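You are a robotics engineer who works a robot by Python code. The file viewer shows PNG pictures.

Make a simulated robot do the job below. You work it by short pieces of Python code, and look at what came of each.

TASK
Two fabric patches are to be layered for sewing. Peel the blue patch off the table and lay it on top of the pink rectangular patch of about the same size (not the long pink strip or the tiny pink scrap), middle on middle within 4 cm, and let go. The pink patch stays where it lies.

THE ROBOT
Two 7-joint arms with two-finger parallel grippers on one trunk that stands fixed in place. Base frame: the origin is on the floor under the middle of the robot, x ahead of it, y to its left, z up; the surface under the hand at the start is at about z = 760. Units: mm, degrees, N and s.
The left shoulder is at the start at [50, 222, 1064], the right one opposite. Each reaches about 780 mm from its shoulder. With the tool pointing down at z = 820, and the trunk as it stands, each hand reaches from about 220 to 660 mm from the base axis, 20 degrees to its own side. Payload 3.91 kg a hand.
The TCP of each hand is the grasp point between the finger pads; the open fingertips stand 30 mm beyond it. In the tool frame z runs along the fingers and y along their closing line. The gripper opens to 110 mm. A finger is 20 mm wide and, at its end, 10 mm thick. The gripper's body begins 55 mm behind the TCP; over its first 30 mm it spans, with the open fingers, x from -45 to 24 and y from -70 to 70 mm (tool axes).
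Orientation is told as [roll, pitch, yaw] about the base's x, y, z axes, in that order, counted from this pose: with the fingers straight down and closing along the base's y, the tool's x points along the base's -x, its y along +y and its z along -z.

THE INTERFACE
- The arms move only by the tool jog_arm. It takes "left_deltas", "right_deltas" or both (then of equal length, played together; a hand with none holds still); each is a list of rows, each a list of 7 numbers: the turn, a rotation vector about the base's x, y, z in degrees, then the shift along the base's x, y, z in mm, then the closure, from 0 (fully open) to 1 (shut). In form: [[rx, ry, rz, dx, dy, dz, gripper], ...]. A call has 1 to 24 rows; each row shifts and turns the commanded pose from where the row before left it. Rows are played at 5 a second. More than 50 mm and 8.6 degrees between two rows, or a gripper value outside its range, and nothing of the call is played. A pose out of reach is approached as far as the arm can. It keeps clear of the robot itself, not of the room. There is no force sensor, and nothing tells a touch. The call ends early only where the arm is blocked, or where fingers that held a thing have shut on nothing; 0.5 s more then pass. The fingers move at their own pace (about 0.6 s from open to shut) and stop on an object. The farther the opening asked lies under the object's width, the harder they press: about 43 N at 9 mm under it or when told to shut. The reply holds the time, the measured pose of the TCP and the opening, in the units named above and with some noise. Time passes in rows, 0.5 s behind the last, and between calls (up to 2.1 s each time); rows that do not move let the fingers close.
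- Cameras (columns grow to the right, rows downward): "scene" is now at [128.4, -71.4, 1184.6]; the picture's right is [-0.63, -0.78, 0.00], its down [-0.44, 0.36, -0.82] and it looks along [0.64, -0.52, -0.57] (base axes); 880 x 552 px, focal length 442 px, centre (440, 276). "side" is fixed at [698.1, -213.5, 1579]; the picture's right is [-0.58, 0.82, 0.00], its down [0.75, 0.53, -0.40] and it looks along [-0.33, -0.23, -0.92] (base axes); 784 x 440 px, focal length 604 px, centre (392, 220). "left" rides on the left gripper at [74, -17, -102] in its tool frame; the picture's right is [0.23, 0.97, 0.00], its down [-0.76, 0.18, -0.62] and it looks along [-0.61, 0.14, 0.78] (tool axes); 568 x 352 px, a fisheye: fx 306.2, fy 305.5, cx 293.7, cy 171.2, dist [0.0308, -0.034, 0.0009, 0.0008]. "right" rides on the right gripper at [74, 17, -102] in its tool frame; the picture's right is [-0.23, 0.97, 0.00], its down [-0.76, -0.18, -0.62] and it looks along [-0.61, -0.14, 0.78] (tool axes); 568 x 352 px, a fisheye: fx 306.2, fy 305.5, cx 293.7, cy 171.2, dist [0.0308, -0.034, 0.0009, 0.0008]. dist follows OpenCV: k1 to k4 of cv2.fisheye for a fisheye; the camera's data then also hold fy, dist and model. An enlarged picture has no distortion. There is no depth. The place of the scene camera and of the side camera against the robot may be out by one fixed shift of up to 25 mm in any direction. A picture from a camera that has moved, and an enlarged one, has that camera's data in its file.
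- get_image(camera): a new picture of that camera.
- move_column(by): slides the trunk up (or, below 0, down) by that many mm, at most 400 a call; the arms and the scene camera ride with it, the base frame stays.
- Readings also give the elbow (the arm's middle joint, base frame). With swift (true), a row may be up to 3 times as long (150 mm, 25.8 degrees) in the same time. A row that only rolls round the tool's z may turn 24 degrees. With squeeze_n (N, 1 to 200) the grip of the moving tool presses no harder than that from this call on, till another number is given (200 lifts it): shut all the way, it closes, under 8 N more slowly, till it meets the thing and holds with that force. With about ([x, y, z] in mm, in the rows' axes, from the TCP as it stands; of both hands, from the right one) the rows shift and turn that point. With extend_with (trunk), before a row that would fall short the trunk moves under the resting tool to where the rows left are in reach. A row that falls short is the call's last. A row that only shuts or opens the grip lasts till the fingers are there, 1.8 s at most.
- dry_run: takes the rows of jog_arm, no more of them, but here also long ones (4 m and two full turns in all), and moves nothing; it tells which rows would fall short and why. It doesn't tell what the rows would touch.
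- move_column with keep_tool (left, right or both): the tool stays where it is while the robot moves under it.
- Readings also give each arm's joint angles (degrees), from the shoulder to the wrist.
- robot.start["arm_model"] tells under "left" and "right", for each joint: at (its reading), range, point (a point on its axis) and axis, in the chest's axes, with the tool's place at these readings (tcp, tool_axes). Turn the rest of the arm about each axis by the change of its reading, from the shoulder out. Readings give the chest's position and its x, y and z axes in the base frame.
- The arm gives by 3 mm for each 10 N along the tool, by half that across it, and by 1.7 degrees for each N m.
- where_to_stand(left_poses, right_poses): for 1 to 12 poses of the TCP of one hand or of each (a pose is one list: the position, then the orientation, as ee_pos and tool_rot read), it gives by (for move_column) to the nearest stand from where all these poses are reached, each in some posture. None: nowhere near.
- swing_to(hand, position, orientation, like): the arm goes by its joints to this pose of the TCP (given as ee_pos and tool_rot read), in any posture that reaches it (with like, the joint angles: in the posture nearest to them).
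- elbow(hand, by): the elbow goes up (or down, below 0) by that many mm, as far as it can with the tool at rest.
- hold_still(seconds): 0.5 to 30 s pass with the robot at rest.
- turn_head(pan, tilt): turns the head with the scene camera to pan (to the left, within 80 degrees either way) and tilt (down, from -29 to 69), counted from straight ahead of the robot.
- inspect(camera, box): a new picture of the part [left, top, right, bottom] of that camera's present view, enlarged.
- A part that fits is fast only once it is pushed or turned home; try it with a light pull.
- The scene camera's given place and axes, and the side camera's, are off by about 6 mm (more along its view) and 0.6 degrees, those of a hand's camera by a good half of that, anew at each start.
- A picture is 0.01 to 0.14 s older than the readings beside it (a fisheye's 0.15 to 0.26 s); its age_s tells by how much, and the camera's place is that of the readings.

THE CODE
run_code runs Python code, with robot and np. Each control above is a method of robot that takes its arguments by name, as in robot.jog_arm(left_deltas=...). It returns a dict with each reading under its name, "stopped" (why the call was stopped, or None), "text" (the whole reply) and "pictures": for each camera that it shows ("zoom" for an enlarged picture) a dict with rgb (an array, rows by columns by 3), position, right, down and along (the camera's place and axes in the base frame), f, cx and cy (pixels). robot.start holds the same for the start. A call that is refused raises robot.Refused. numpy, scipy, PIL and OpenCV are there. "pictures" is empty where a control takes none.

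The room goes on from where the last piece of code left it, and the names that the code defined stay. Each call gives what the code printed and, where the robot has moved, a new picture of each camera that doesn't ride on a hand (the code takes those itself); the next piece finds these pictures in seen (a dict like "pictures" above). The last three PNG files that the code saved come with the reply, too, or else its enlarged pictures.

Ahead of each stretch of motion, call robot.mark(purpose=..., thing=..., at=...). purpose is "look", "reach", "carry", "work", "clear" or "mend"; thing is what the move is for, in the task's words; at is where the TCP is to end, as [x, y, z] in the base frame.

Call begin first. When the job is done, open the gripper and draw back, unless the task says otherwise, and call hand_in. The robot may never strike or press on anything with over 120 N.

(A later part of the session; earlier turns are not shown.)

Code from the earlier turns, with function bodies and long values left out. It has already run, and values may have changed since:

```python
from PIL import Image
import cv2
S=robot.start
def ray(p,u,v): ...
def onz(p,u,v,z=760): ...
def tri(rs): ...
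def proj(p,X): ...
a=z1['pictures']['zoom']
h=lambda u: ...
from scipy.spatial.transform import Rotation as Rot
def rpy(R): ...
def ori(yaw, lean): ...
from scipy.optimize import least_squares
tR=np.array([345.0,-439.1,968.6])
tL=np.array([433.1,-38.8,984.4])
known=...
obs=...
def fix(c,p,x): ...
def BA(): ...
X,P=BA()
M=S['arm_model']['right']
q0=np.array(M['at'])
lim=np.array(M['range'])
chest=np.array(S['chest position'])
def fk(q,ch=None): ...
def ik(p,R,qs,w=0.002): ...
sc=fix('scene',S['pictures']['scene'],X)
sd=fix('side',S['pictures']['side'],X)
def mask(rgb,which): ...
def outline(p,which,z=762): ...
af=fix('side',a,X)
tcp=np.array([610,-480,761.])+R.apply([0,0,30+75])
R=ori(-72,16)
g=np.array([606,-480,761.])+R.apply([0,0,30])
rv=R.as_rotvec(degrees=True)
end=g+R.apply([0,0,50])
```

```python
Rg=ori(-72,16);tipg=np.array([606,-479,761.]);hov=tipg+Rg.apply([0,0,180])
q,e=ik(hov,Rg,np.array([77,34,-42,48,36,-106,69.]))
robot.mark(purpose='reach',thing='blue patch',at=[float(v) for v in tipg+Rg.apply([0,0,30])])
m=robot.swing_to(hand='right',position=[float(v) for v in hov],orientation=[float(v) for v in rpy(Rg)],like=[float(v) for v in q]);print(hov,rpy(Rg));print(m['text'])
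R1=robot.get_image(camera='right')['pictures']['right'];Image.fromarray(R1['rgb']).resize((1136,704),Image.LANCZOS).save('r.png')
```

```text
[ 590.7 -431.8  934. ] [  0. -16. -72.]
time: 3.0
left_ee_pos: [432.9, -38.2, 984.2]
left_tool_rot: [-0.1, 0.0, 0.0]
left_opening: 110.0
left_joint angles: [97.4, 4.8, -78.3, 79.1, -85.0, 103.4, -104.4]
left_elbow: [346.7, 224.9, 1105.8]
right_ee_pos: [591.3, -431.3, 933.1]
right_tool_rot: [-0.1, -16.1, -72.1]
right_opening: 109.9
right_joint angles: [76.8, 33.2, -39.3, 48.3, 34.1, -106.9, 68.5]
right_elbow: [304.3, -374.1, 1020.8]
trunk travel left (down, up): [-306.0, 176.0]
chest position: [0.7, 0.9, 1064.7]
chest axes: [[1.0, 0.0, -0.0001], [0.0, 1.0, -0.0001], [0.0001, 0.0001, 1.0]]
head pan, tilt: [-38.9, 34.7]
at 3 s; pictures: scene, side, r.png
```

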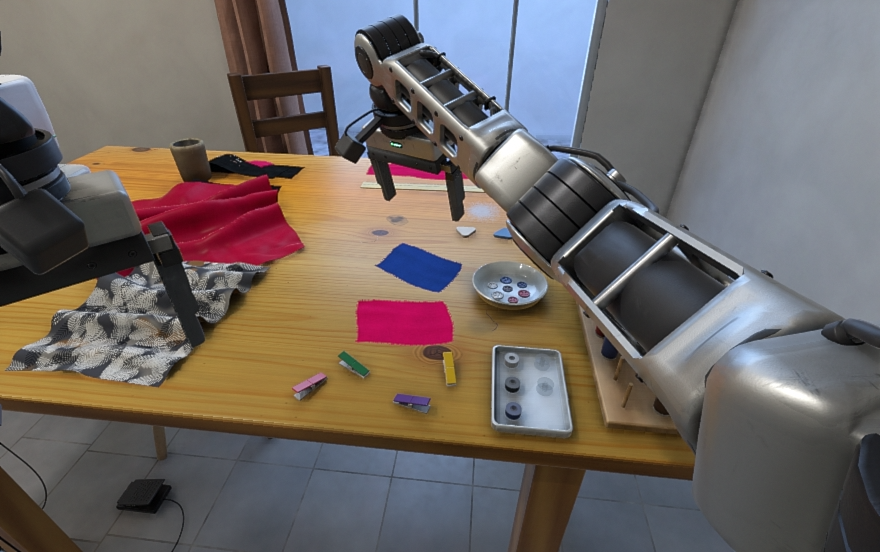

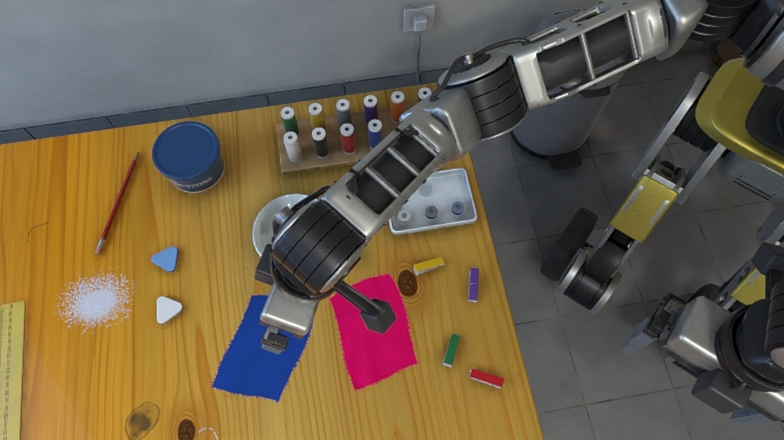

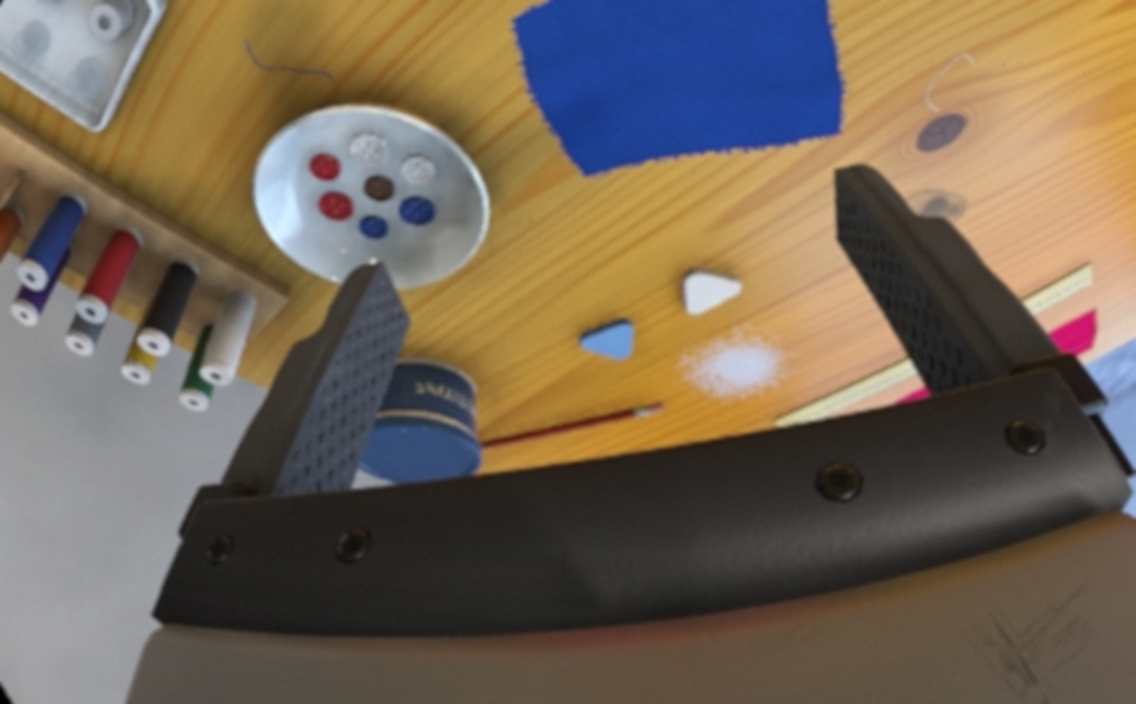

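```python
Z=robot.inspect(camera='right',box=[240,0,440,110])['pictures']['zoom'];Image.fromarray(Z['rgb']).resize((1136,1136) if Z['rgb'].shape[0]==568 else (Z['rgb'].shape[1]*2,Z['rgb'].shape[0]*2),Image.LANCZOS).save('zr.png')
Z['T']=Rg;R1['T']=Rg
for k in('b1','b2','b3','b4'): print(k,proj(fix('right',Z,X),P[k])*2+.5)
f4=robot.inspect(camera='scene',box=[365,160,485,235])['pictures']['zoom'];Image.fromarray(f4['rgb']).save('f1.png')
for sx in(-10,10):
    for sy in(-55,55): print(sx,sy,proj(fix('scene',f4,X),np.array(m['right_ee_pos'])+Rg.apply([sx,sy,-30])))
print(robot.dry_run(right_deltas=[[0,0,0]+list(Rg.apply([0,0,-153]))+[.6]])['text'])
```

```text
b1 [264.5 801. ]
b2 [ 64.2 362.3]
b3 [944.6 130.9]
b4 [927.7 656.2]
-10 -55 [630.8 446.2]
-10 55 [179.5 307.7]
10 -55 [683.8 382.7]
10 55 [235.4 250.8]
every row is in reach
at 3 s; pictures: scene, side, zr.png, f1.png
```

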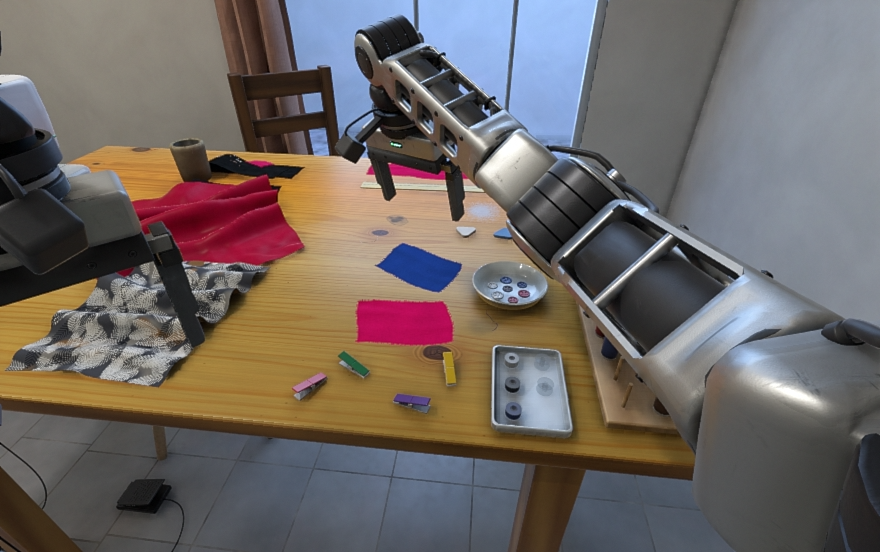

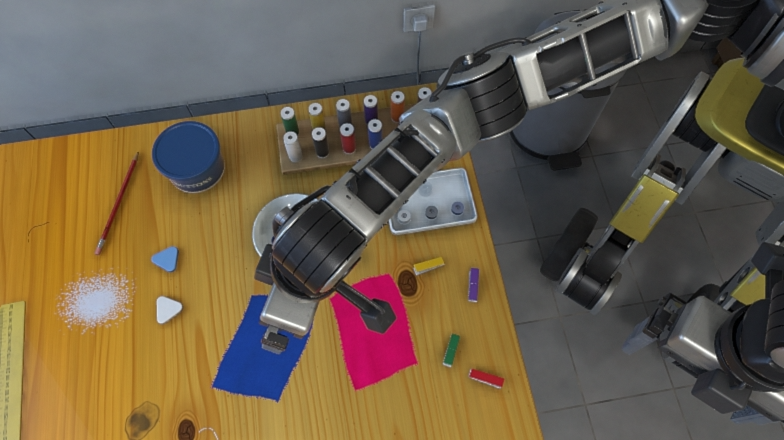

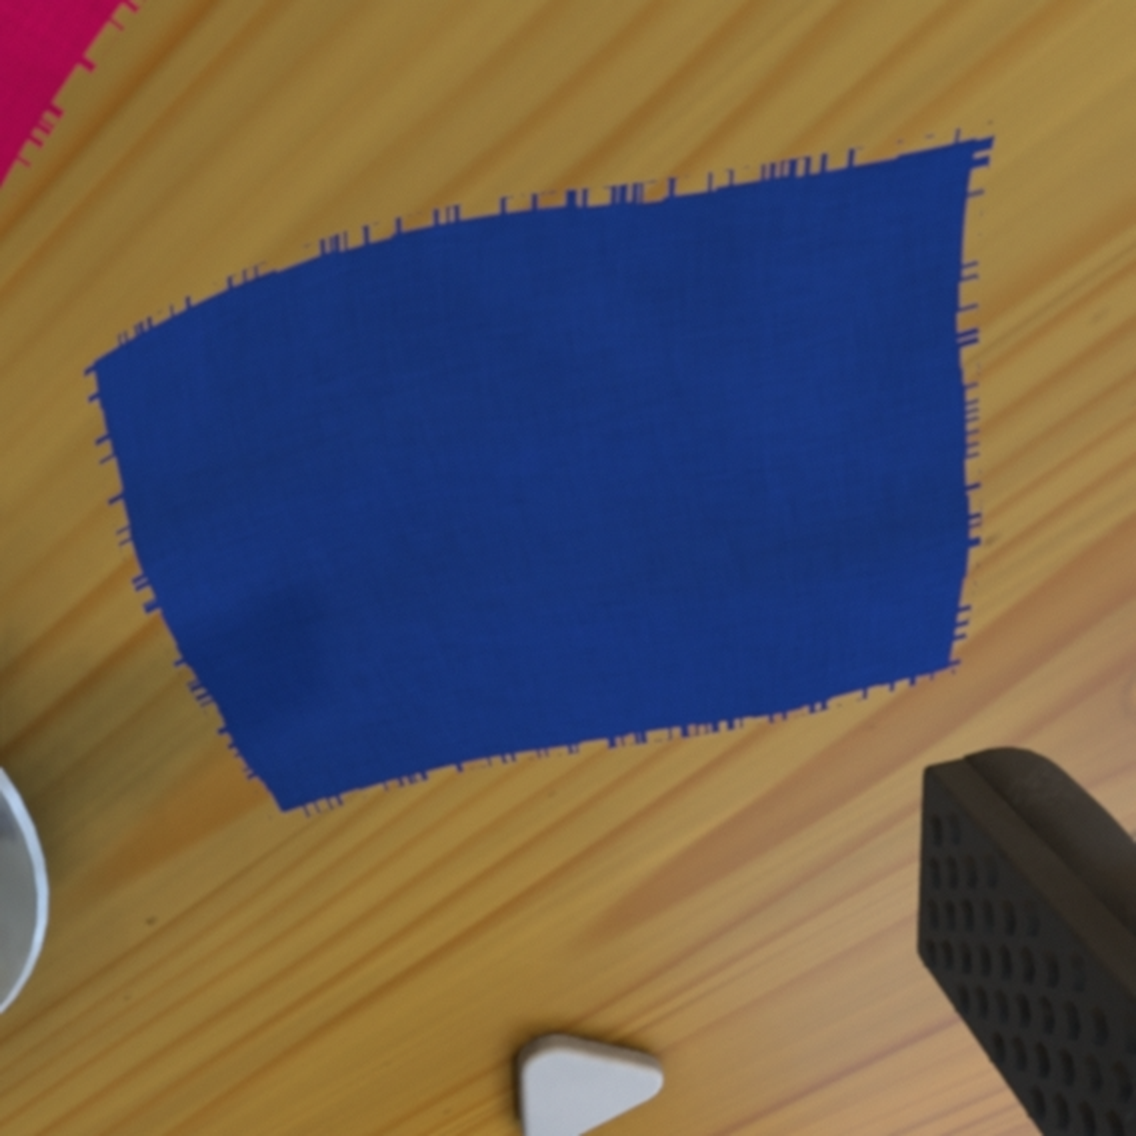

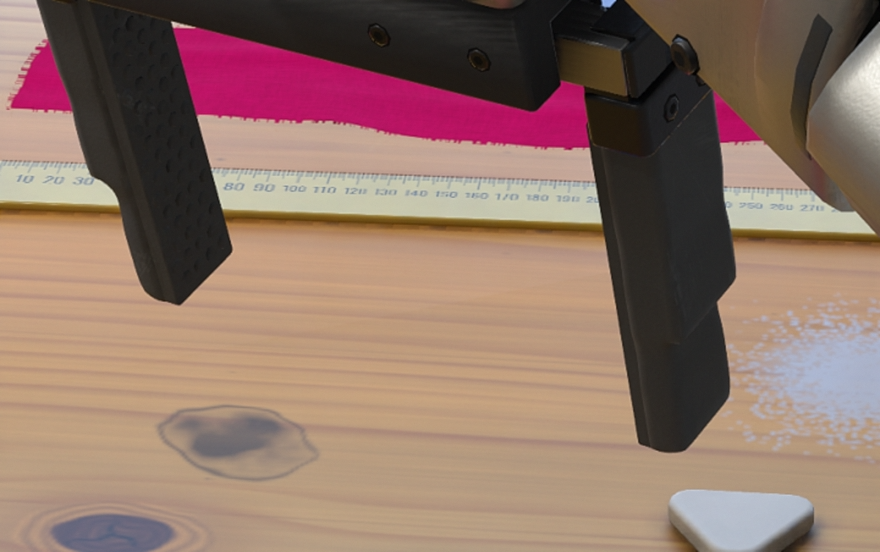

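```python
for k,u in {'b1':(283,810),'b2':(94,363),'b3':(977,142),'b4':(950,664)}.items(): obs.append(('right',Z,h(u),k))
t1=np.array([591.0,-431.5,933.4])
kn=[]
for c,p,u,Xk in known:
    t=tR if Xk[1]<-300 else tL; d=Xk-t; d[1]=np.sign(d[1])*56; kn.append((c,p,u,t+d))
known=kn+[('scene',f4,(640,444),t1+Rg.apply([-10,-56,-30])),('scene',f4,(179,305),t1+Rg.apply([-10,56,-30])),('scene',f4,(233,251),t1+Rg.apply([10,56,-30]))]
X,P=BA()
af=fix('side',a,X)
Wb,cb,_,_=outline(af,'b');Wp,cp,_,_=outline(af,'p');print(cb,cp)
Wb2,cb2,_,_=outline(fix('right',Z,X),'b');print(cb2)
ub=Rg.apply([0,1,0])[:2];nb=np.array([-ub[1],ub[0]])
for W in (Wb,Wb2):
    s=(W-tipg[:2])@ub;t=(W-tipg[:2])@nb;print(s[abs(t)<8].min(),s[abs(t)<8].max(),t[abs(s)<8].min(),t[abs(s)<8].max())
```

```text
cost 42.506412992341616 shift [-10.4 -11.8  10.4]
[[-1.6 -3.8 -4.2 -0.3  0.1  0.2]
 [ 0.8  2.8  5.  -0.2 -0.2  0. ]
 [ 1.9 -3.9 -5.2 -0.4  0.1 -0.1]
 [ 2.2 -2.  -2.   0.1 -0.3  0.3]]
b1 [ 604.9 -532.3  761.2] [0.7 0.8 1.1]
b2 [ 566.4 -448.3  759.7] [0.6 0.7 1. ]
b3 [ 695.  -407.2  763. ] [1.  0.8 1.3]
b4 [ 732.7 -492.1  761.3] [1.1 1.1 1.4]
p1 [ 542.3 -437.9  760.7] [0.7 0.7 1.1]
p2 [ 464.5 -391.9  759.2] [0.6 0.7 1. ]
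p3 [ 547.1 -285.   760.3] [0.8 0.6 1.1]
p4 [ 624.3 -332.   761.4] [1.  0.8 1.3]
[ 647.  -469.1] [ 542.5 -362.8]
[ 647.3 -468.4]
-30.186318684584883 112.41162328459335 -49.05430217859681 47.30024652001751
-30.008685481606513 112.9888981041238 -49.63048988382645 48.568651161961206
at 3 s; pictures: none, as the robot has not moved
```

```python
cmd={'p':hov.copy(),'R':Rg}
def rows(way):
    p,Rc=cmd['p'],cmd['R'];out=[]
    for P_,R_,g_ in way:
        out.append([float(v) for v in list((R_*Rc.inv()).as_rotvec(degrees=True))+list(P_-p)+[g_]]);p,Rc=P_,R_
    return out
def go(way,**k):
    m=robot.jog_arm(right_deltas=rows(way),**k);cmd['p'],cmd['R']=way[-1][0].copy(),way[-1][1]
    print('cmd',cmd['p'],rpy(cmd['R']),'| is',m['right_ee_pos'],m['right_tool_rot'],m['right_opening'],m['right_joint angles'],m['chest position'],m['stopped'],m['time']);return m
def shots(box,hbox=None):
    global RH,ZS
    RH=robot.get_image(camera='right')['pictures']['right'];RH['T']=cmd['R'];Image.fromarray(RH['rgb']).resize((1136,704),Image.LANCZOS).save('r.png')
    ZS=robot.inspect(camera='scene',box=box)['pictures']['zoom'];Image.fromarray(ZS['rgb']).save('zs.png')
tipg=np.array([608.5,-479.5,760.5]);G=tipg+Rg.apply([0,0,30])
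robot.mark(purpose='reach',thing='blue patch',at=[float(v) for v in G])
m=go([(hov+(G-hov)*f,Rg,g_) for f,g_ in zip([.15,.4,.65,.83,.93,.975,1],[.2,.4,.6,.6,.6,.6,.6])])
shots([365,225,485,305])
```

```text
cmd [ 605.9 -471.6  789.3] [  0. -16. -72.] | is [606.4, -472.1, 792.0] [0.1, -16.2, -72.0] 43.8 [72.0, 26.9, -39.1, 21.3, 31.1, -80.7, 60.7] [0.3, 1.1, 1064.7] None 4.9
at 5 s; pictures: scene, side, r.png, zs.png
```

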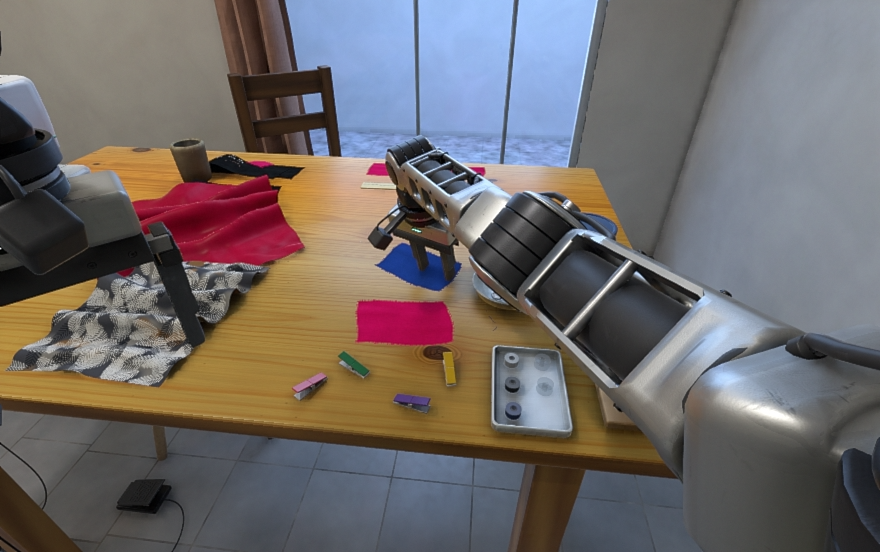

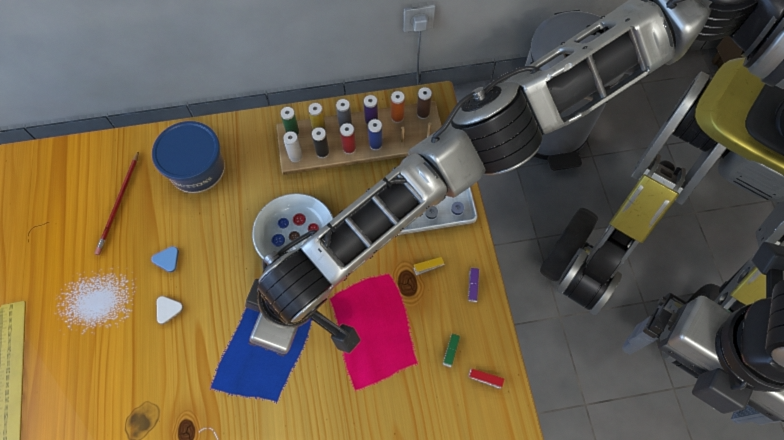

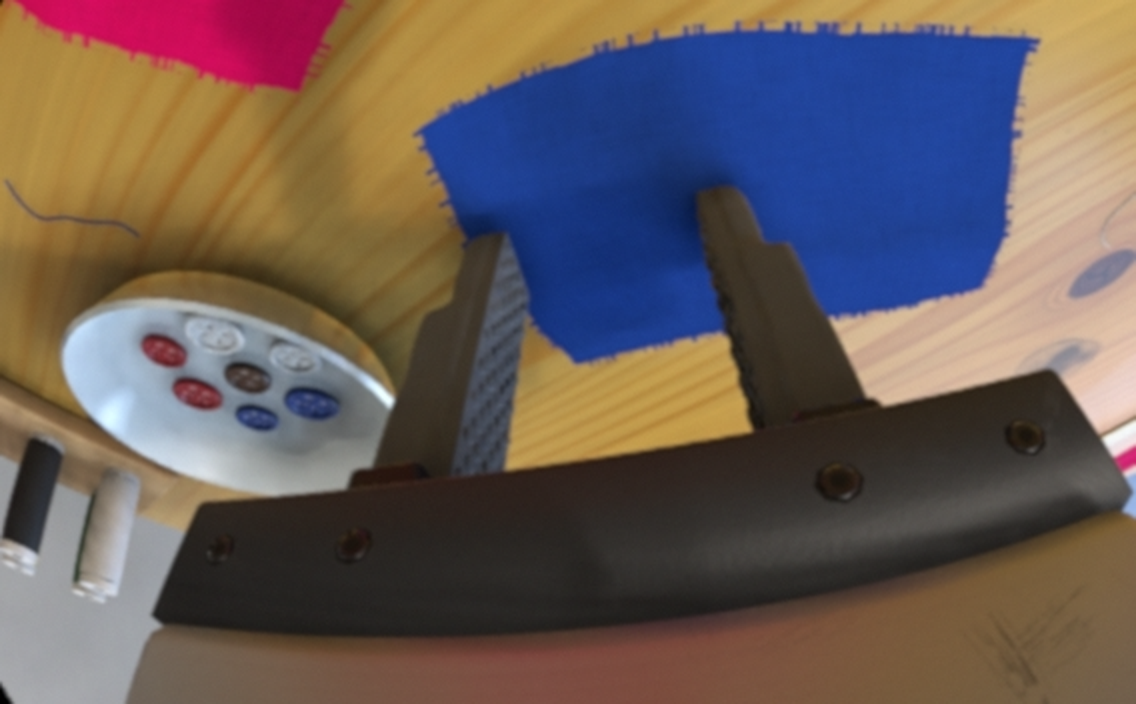

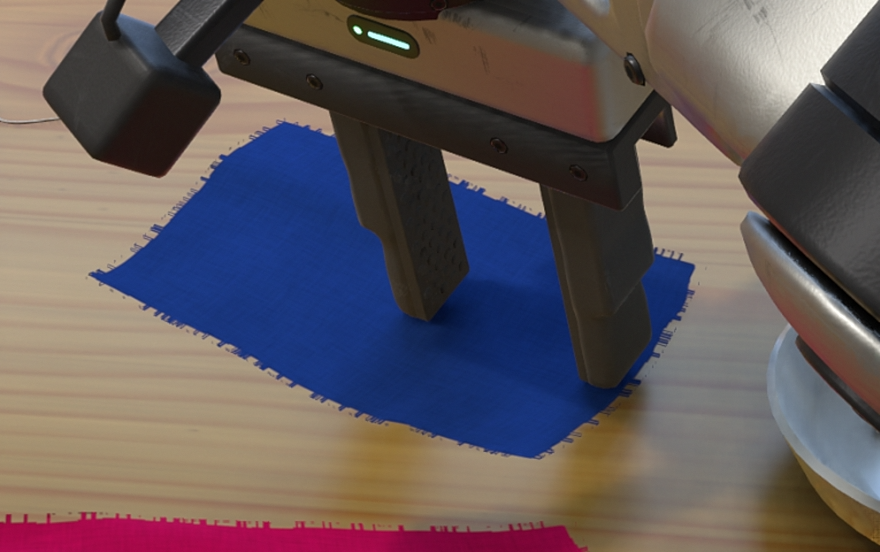

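```python
m=go([(G,Rg,g_) for g_ in (.72,.85,1,1)])
shots([365,225,485,305])
```

```text
cmd [ 605.9 -471.6  789.3] [  0. -16. -72.] | is [605.9, -472.1, 792.0] [0.3, -16.2, -72.2] 2.7 [71.5, 27.3, -38.8, 22.5, 31.1, -81.1, 61.2] [0.3, 1.1, 1064.7] None 7.0
at 7 s; pictures: scene, side, r.png, zs.png
```

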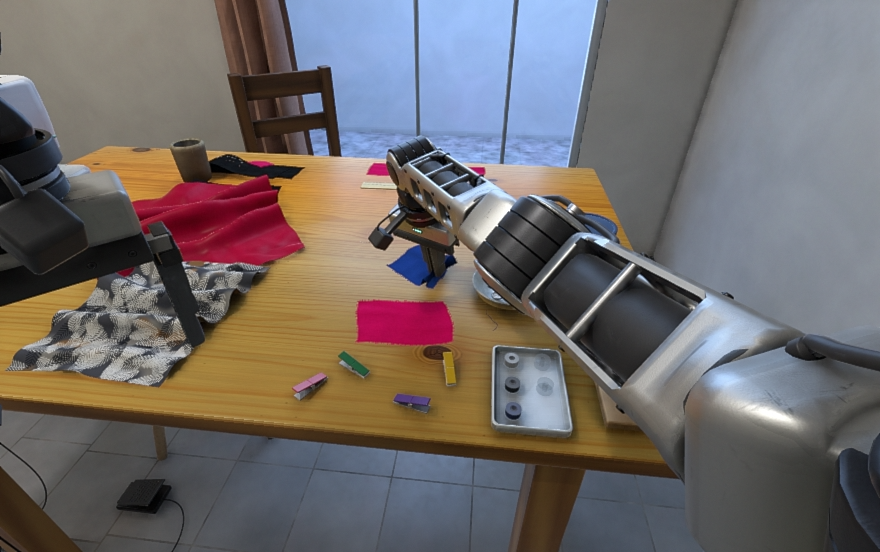

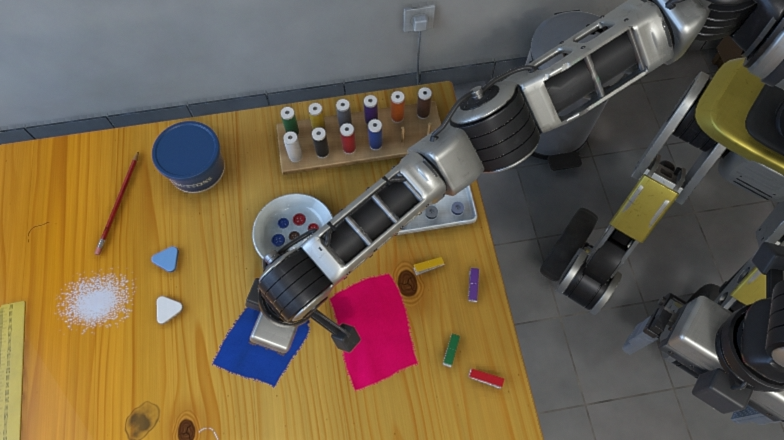

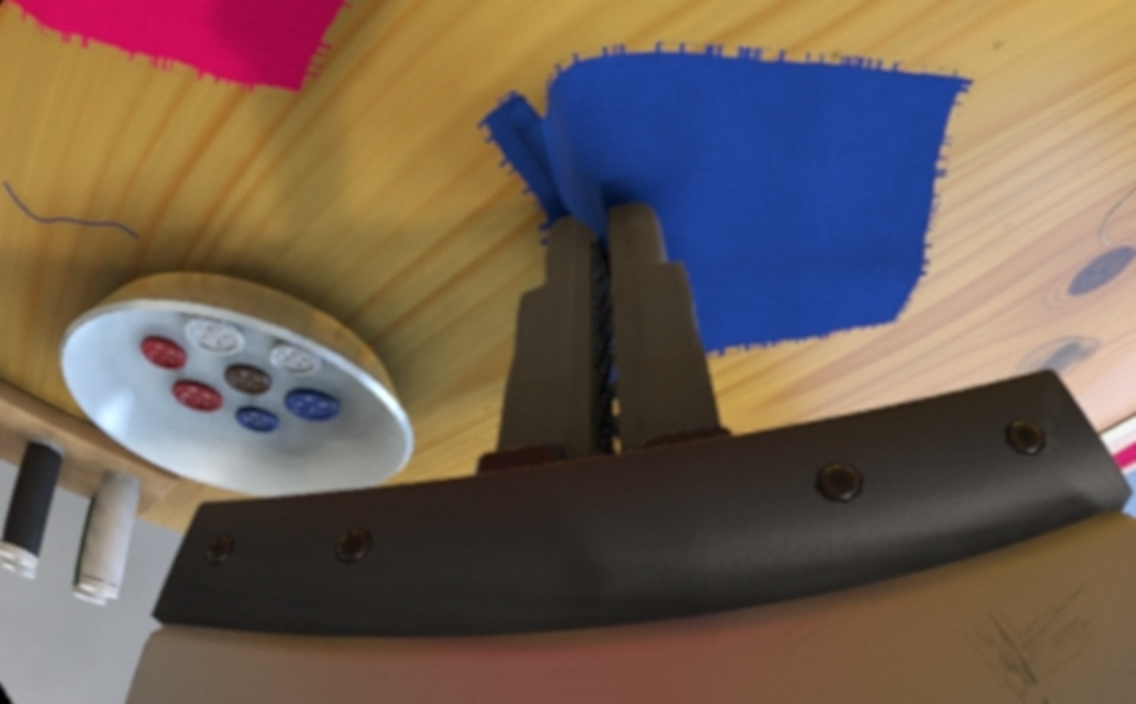

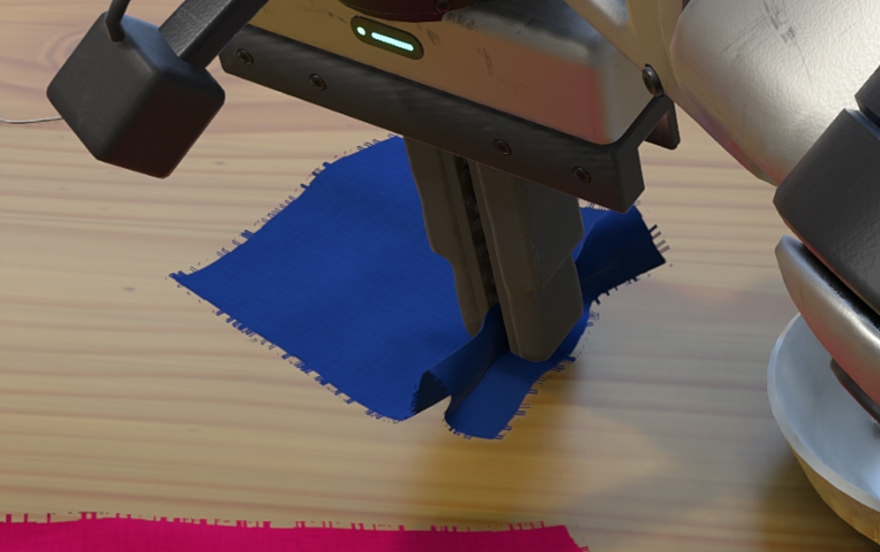

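```python
Rz=Rot.from_euler('z',35,degrees=True);Rp=Rz*Rg
UB=np.r_[ub,0];UP=Rz.apply(UB);NP=np.array([-UP[1],UP[0],0]);CP=np.r_[cp,760.]
tipf=np.r_[cp,0]+Rz.apply(tipg+21*UB-np.r_[cb,0]);print(tipf)
def W_(tip,R,g_): return (np.array(tip)+R.apply([0,0,30]),R,g_)
way=[W_(tipg+UB*s+[0,0,z],Rg,1) for s,z in ((0,8),(1,24),(5,46),(10,70),(15,92))]
A=tipg+UB*18;B=tipf+UP*65
for f,z in zip((.05,.16,.32,.5,.68,.84,.95,1),(108,116,118,118,118,117,116,115)):
    way.append(W_(A+(B-A)*f+[0,0,z],ori(-72+35*f,16),1))
d=robot.dry_run(right_deltas=rows(way));print(d['text'])
if 'every row' in d['text']:
    robot.mark(purpose='carry',thing='blue patch',at=[float(v) for v in tipf+[0,0,8]+Rp.apply([0,0,30])])
    m=go(way);shots([320,220,480,360])
```

```text
[ 529.6 -376.6  760.5]
every row is in reach
cmd [ 562.1 -319.8  904.3] [  0. -16. -37.] | is [561.5, -319.5, 904.6] [-0.3, -16.2, -37.1] 2.4 [63.8, 36.8, -40.5, 79.8, 45.3, -108.4, 58.1] [0.2, -0.1, 1064.3] None 10.1
at 11 s; pictures: scene, side, r.png, zs.png
```

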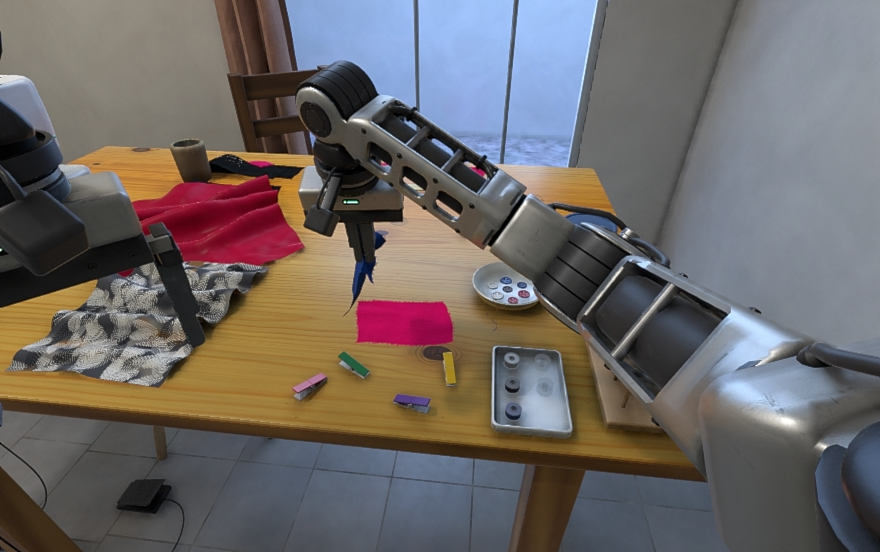

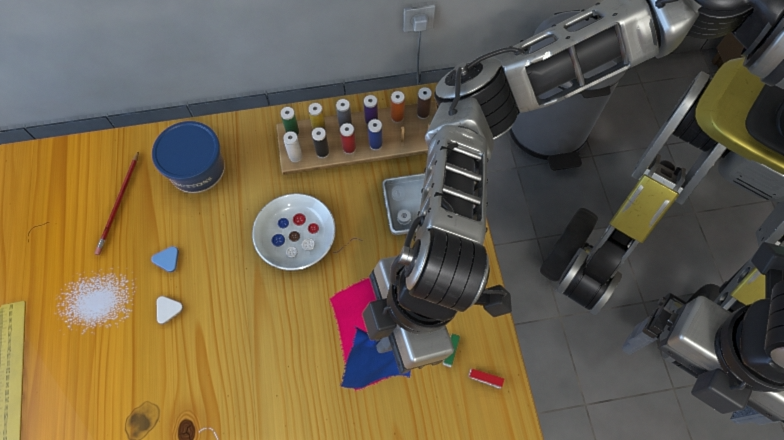

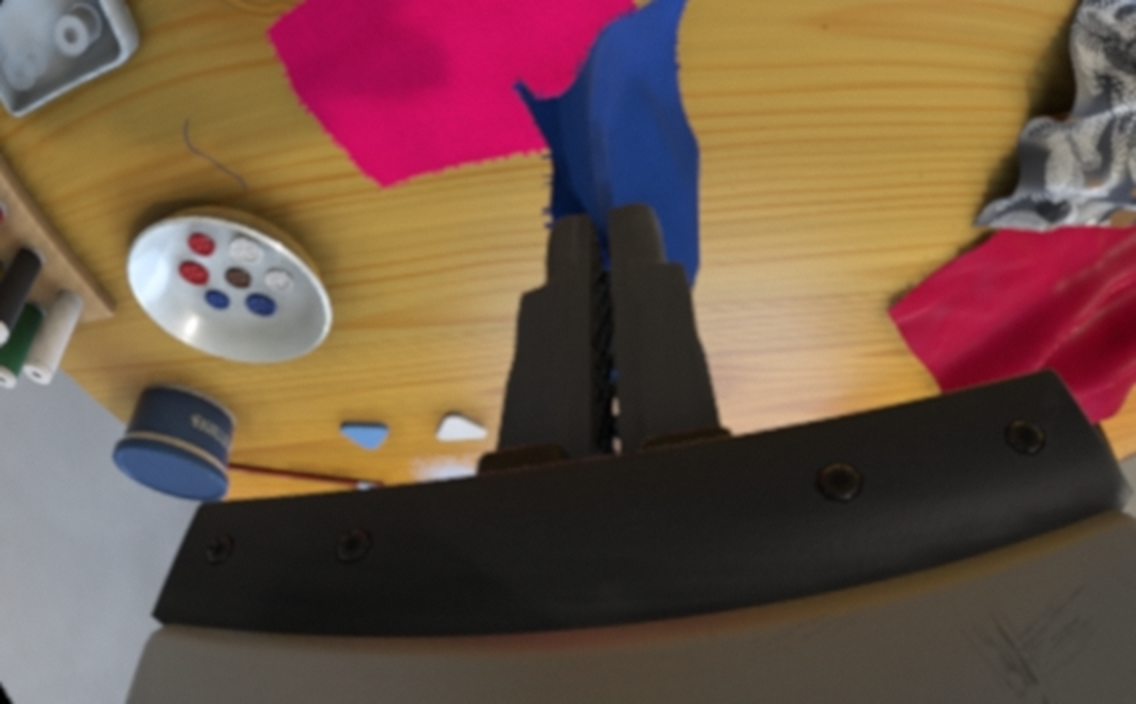

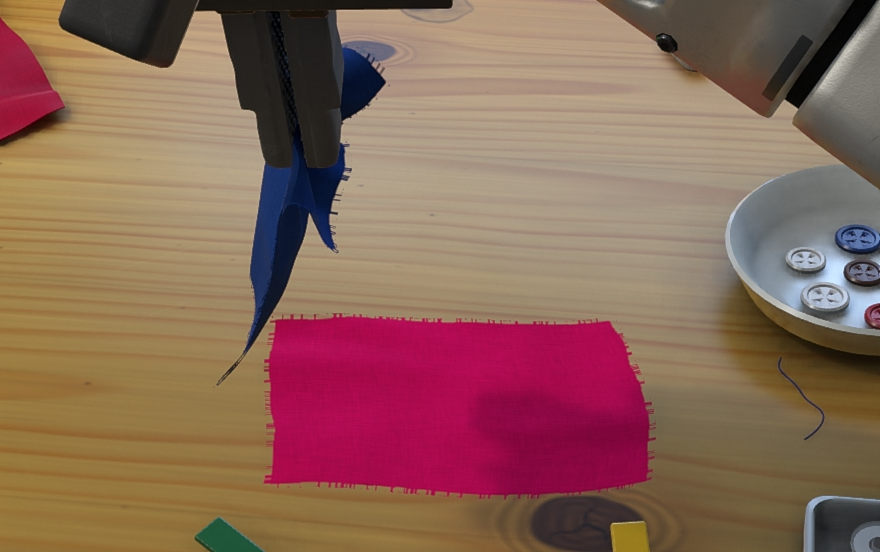

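```python
ZD=robot.inspect(camera='side',box=[310,300,450,410])['pictures']['zoom'];Image.fromarray(ZD['rgb']).save('zd.png')
ZL2=robot.inspect(camera='left',box=[10,60,160,210])['pictures']['zoom'];Image.fromarray(ZL2['rgb']).resize((1136,1136),Image.LANCZOS).save('zl.png')
ZR2=robot.inspect(camera='right',box=[220,0,400,150])['pictures']['zoom'];ZR2['T']=Rp;Image.fromarray(ZR2['rgb']).save('zr.png')
```

```text
at 11 s; pictures: zd.png, zl.png, zr.png
```

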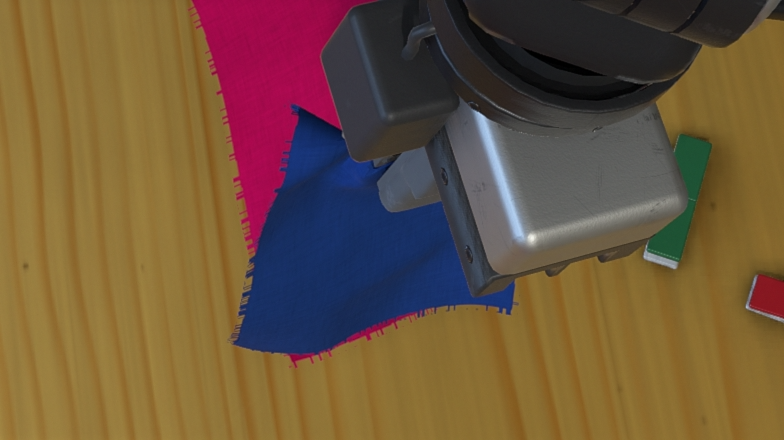

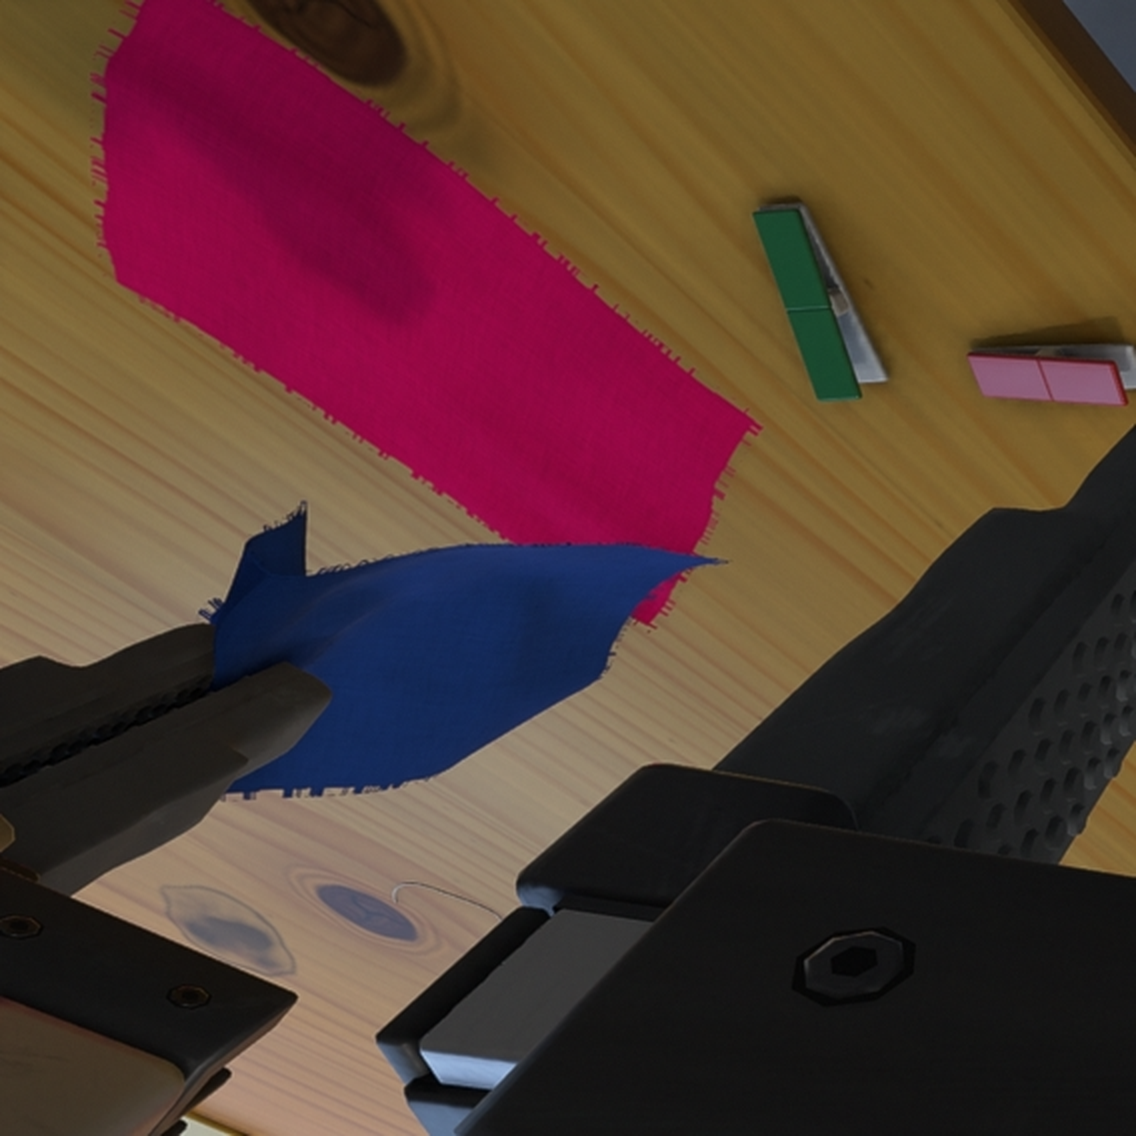

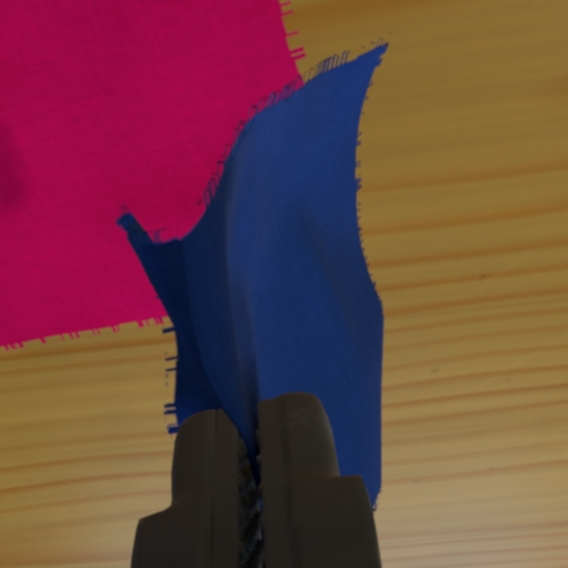

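```python
zd,zl_,zr_=fix('side',ZD,X),fix('left',ZL2,X),fix('right',ZR2,X)
loc=lambda p:np.array([(p-CP)@UP,(p-CP)@NP,p[2]-760])
c3=tri([ray(zd,512,313),ray(zl_,*h((722,561))),ray(zr_,386,44)]);c4=tri([ray(zd,236,346),ray(zl_,*h((603,676))),ray(zr_,375,508)])
print(loc(c3[0]),c3[1],loc(c4[0]),c4[1])
for k in('p1','p2','p3','p4'):print(k,loc(P[k]))
print('tip now',loc(B+[0,0,115]),'final',loc(tipf))
print('green',loc(onz(sd,452,350,768)),'yellow',loc(onz(sd,416,270,768)))
```

```text
[84.8 26.1 32.8] [np.float64(0.8268350299818956), np.float64(0.9534722343636104), np.float64(1.5128491998839828)] [ 72.  -63.8  44.8] [np.float64(2.5432639530711896), np.float64(23.548128338796595), np.float64(23.74965895338804)]
p1 [-60.1 -45.    0.7]
p2 [-70.2  44.7  -0.8]
p3 [64.9 43.1  0.3]
p4 [ 73.8 -46.8   1.4]
tip now [ 46.2   2.  115.5] final [-18.8   2.    0.5]
green [61.2 95.4  8. ] yellow [-61.9  85.1   8. ]
at 11 s; pictures: none, as the robot has not moved
```

```python
print(loc(tri([ray(zd,236,346),ray(zl_,*h((603,676)))])[0]))
at=lambda u,n,z:CP+UP*u+NP*n+[0,0,z]
way=[W_(at(*p),Rp,1) for p in ((46,7,104),(45,12,91),(41,13,80),(32,12,70),(21,10,60),(11,8,49),(2,6,38),(-5,4,27),(-11,3,18),(-15,2,11),(-17,2,8))]
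robot.mark(purpose='carry',thing='blue patch',at=[float(v) for v in way[-1][0]])
m=go(way);shots([335,255,475,360])
ZD=robot.inspect(camera='side',box=[310,260,450,410])['pictures']['zoom'];Image.fromarray(ZD['rgb']).save('zd.png')
```

```text
[ 70.2 -63.7  16.4]
cmd [ 524.1 -370.2  796.8] [ -0. -16. -37.] | is [525.5, -371.7, 795.5] [-0.3, -16.2, -37.1] 2.4 [45.6, 46.3, -37.7, 85.6, 45.0, -94.2, 57.1] [0.2, -0.1, 1064.3] None 13.2
at 13 s; pictures: scene, side, r.png, zs.png, zd.png
```

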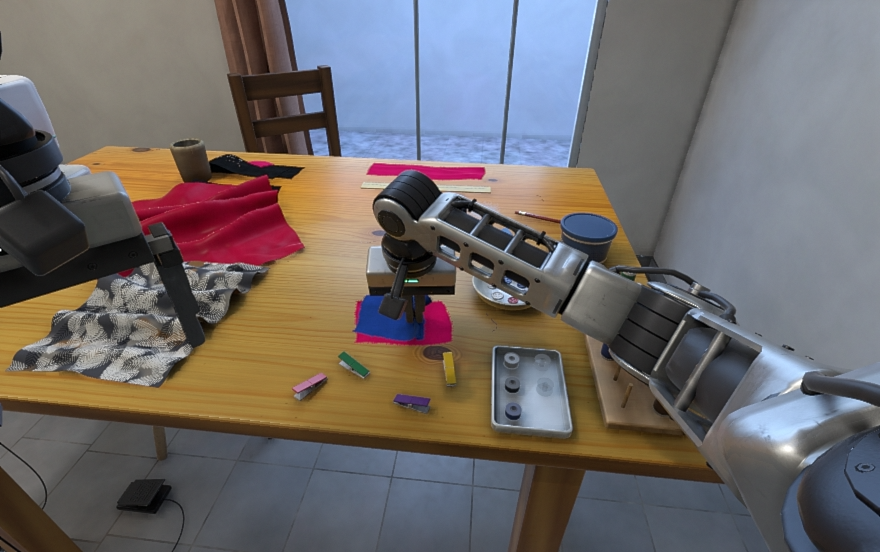

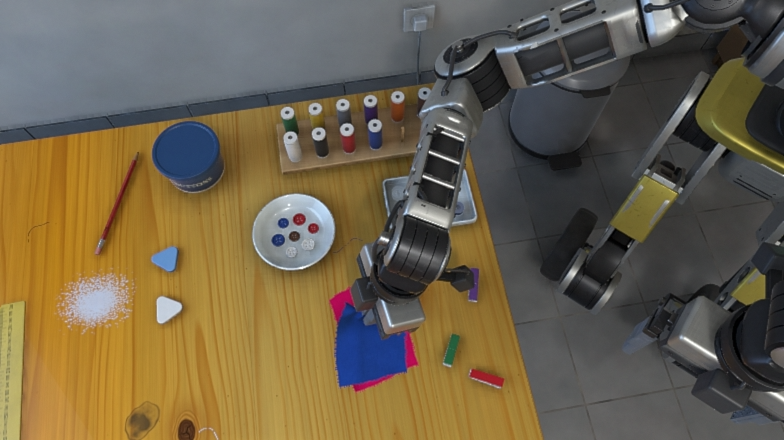

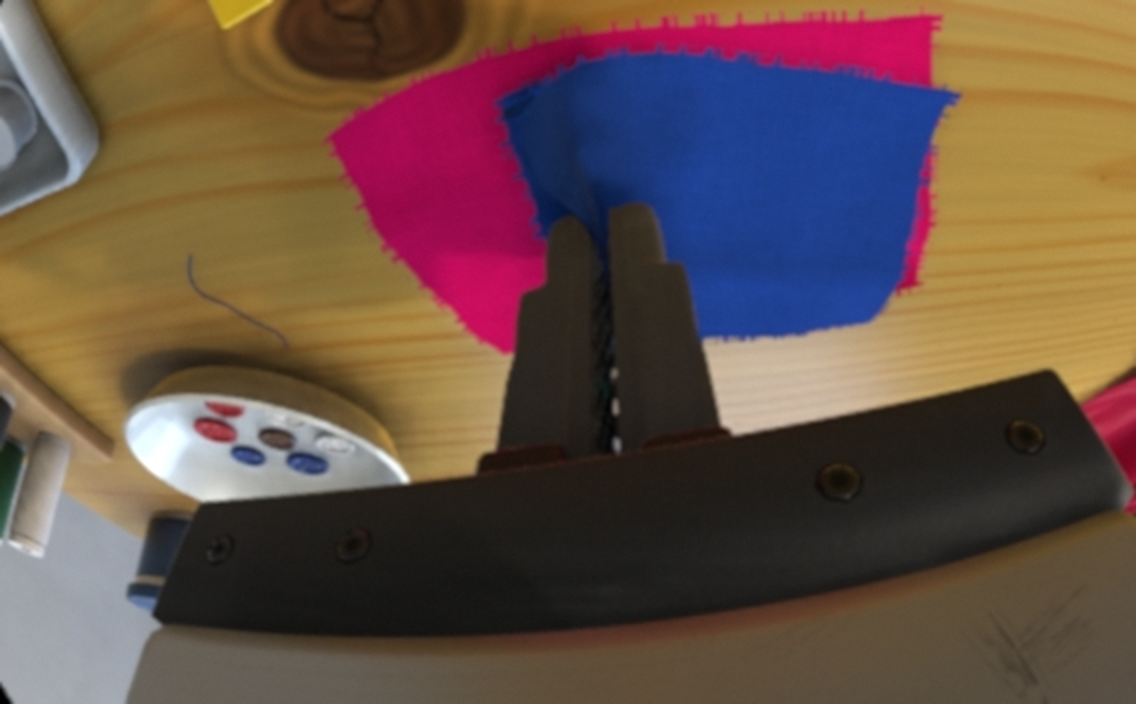

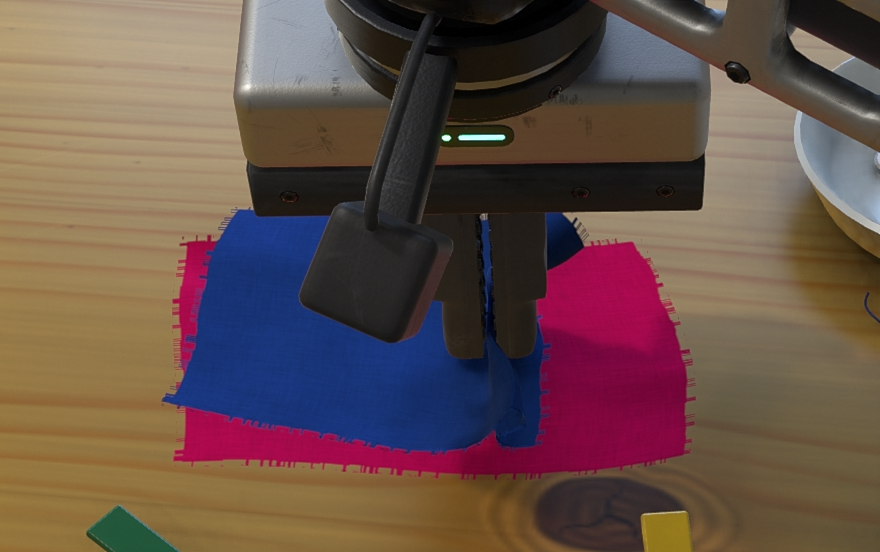

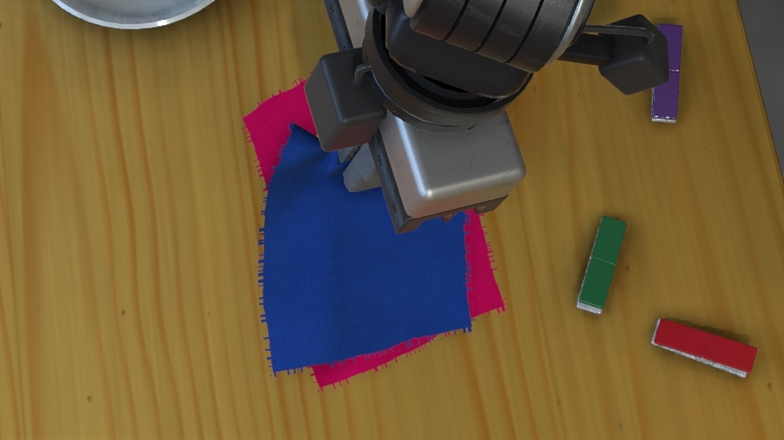

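```python
way=[W_(at(u,2,8),Rp,g_) for u,g_ in ((-23,.86),(-31,.71),(-39,.56),(-42,.5))]
robot.mark(purpose='clear',thing='blue patch',at=[float(v) for v in way[-1][0]])
m=go(way);shots([335,255,475,360])
ZD=robot.inspect(camera='side',box=[310,260,450,410])['pictures']['zoom'];Image.fromarray(ZD['rgb']).save('zd.png')
```

```text
cmd [ 509.  -390.2  796.8] [ -0. -16. -37.] | is [508.7, -389.1, 798.2] [0.1, -15.7, -37.2] 54.8 [42.6, 50.4, -35.5, 88.5, 47.6, -93.4, 56.4] [0.1, -0.1, 1064.3] None 14.3
at 14 s; pictures: scene, side, r.png, zs.png, zd.png
```

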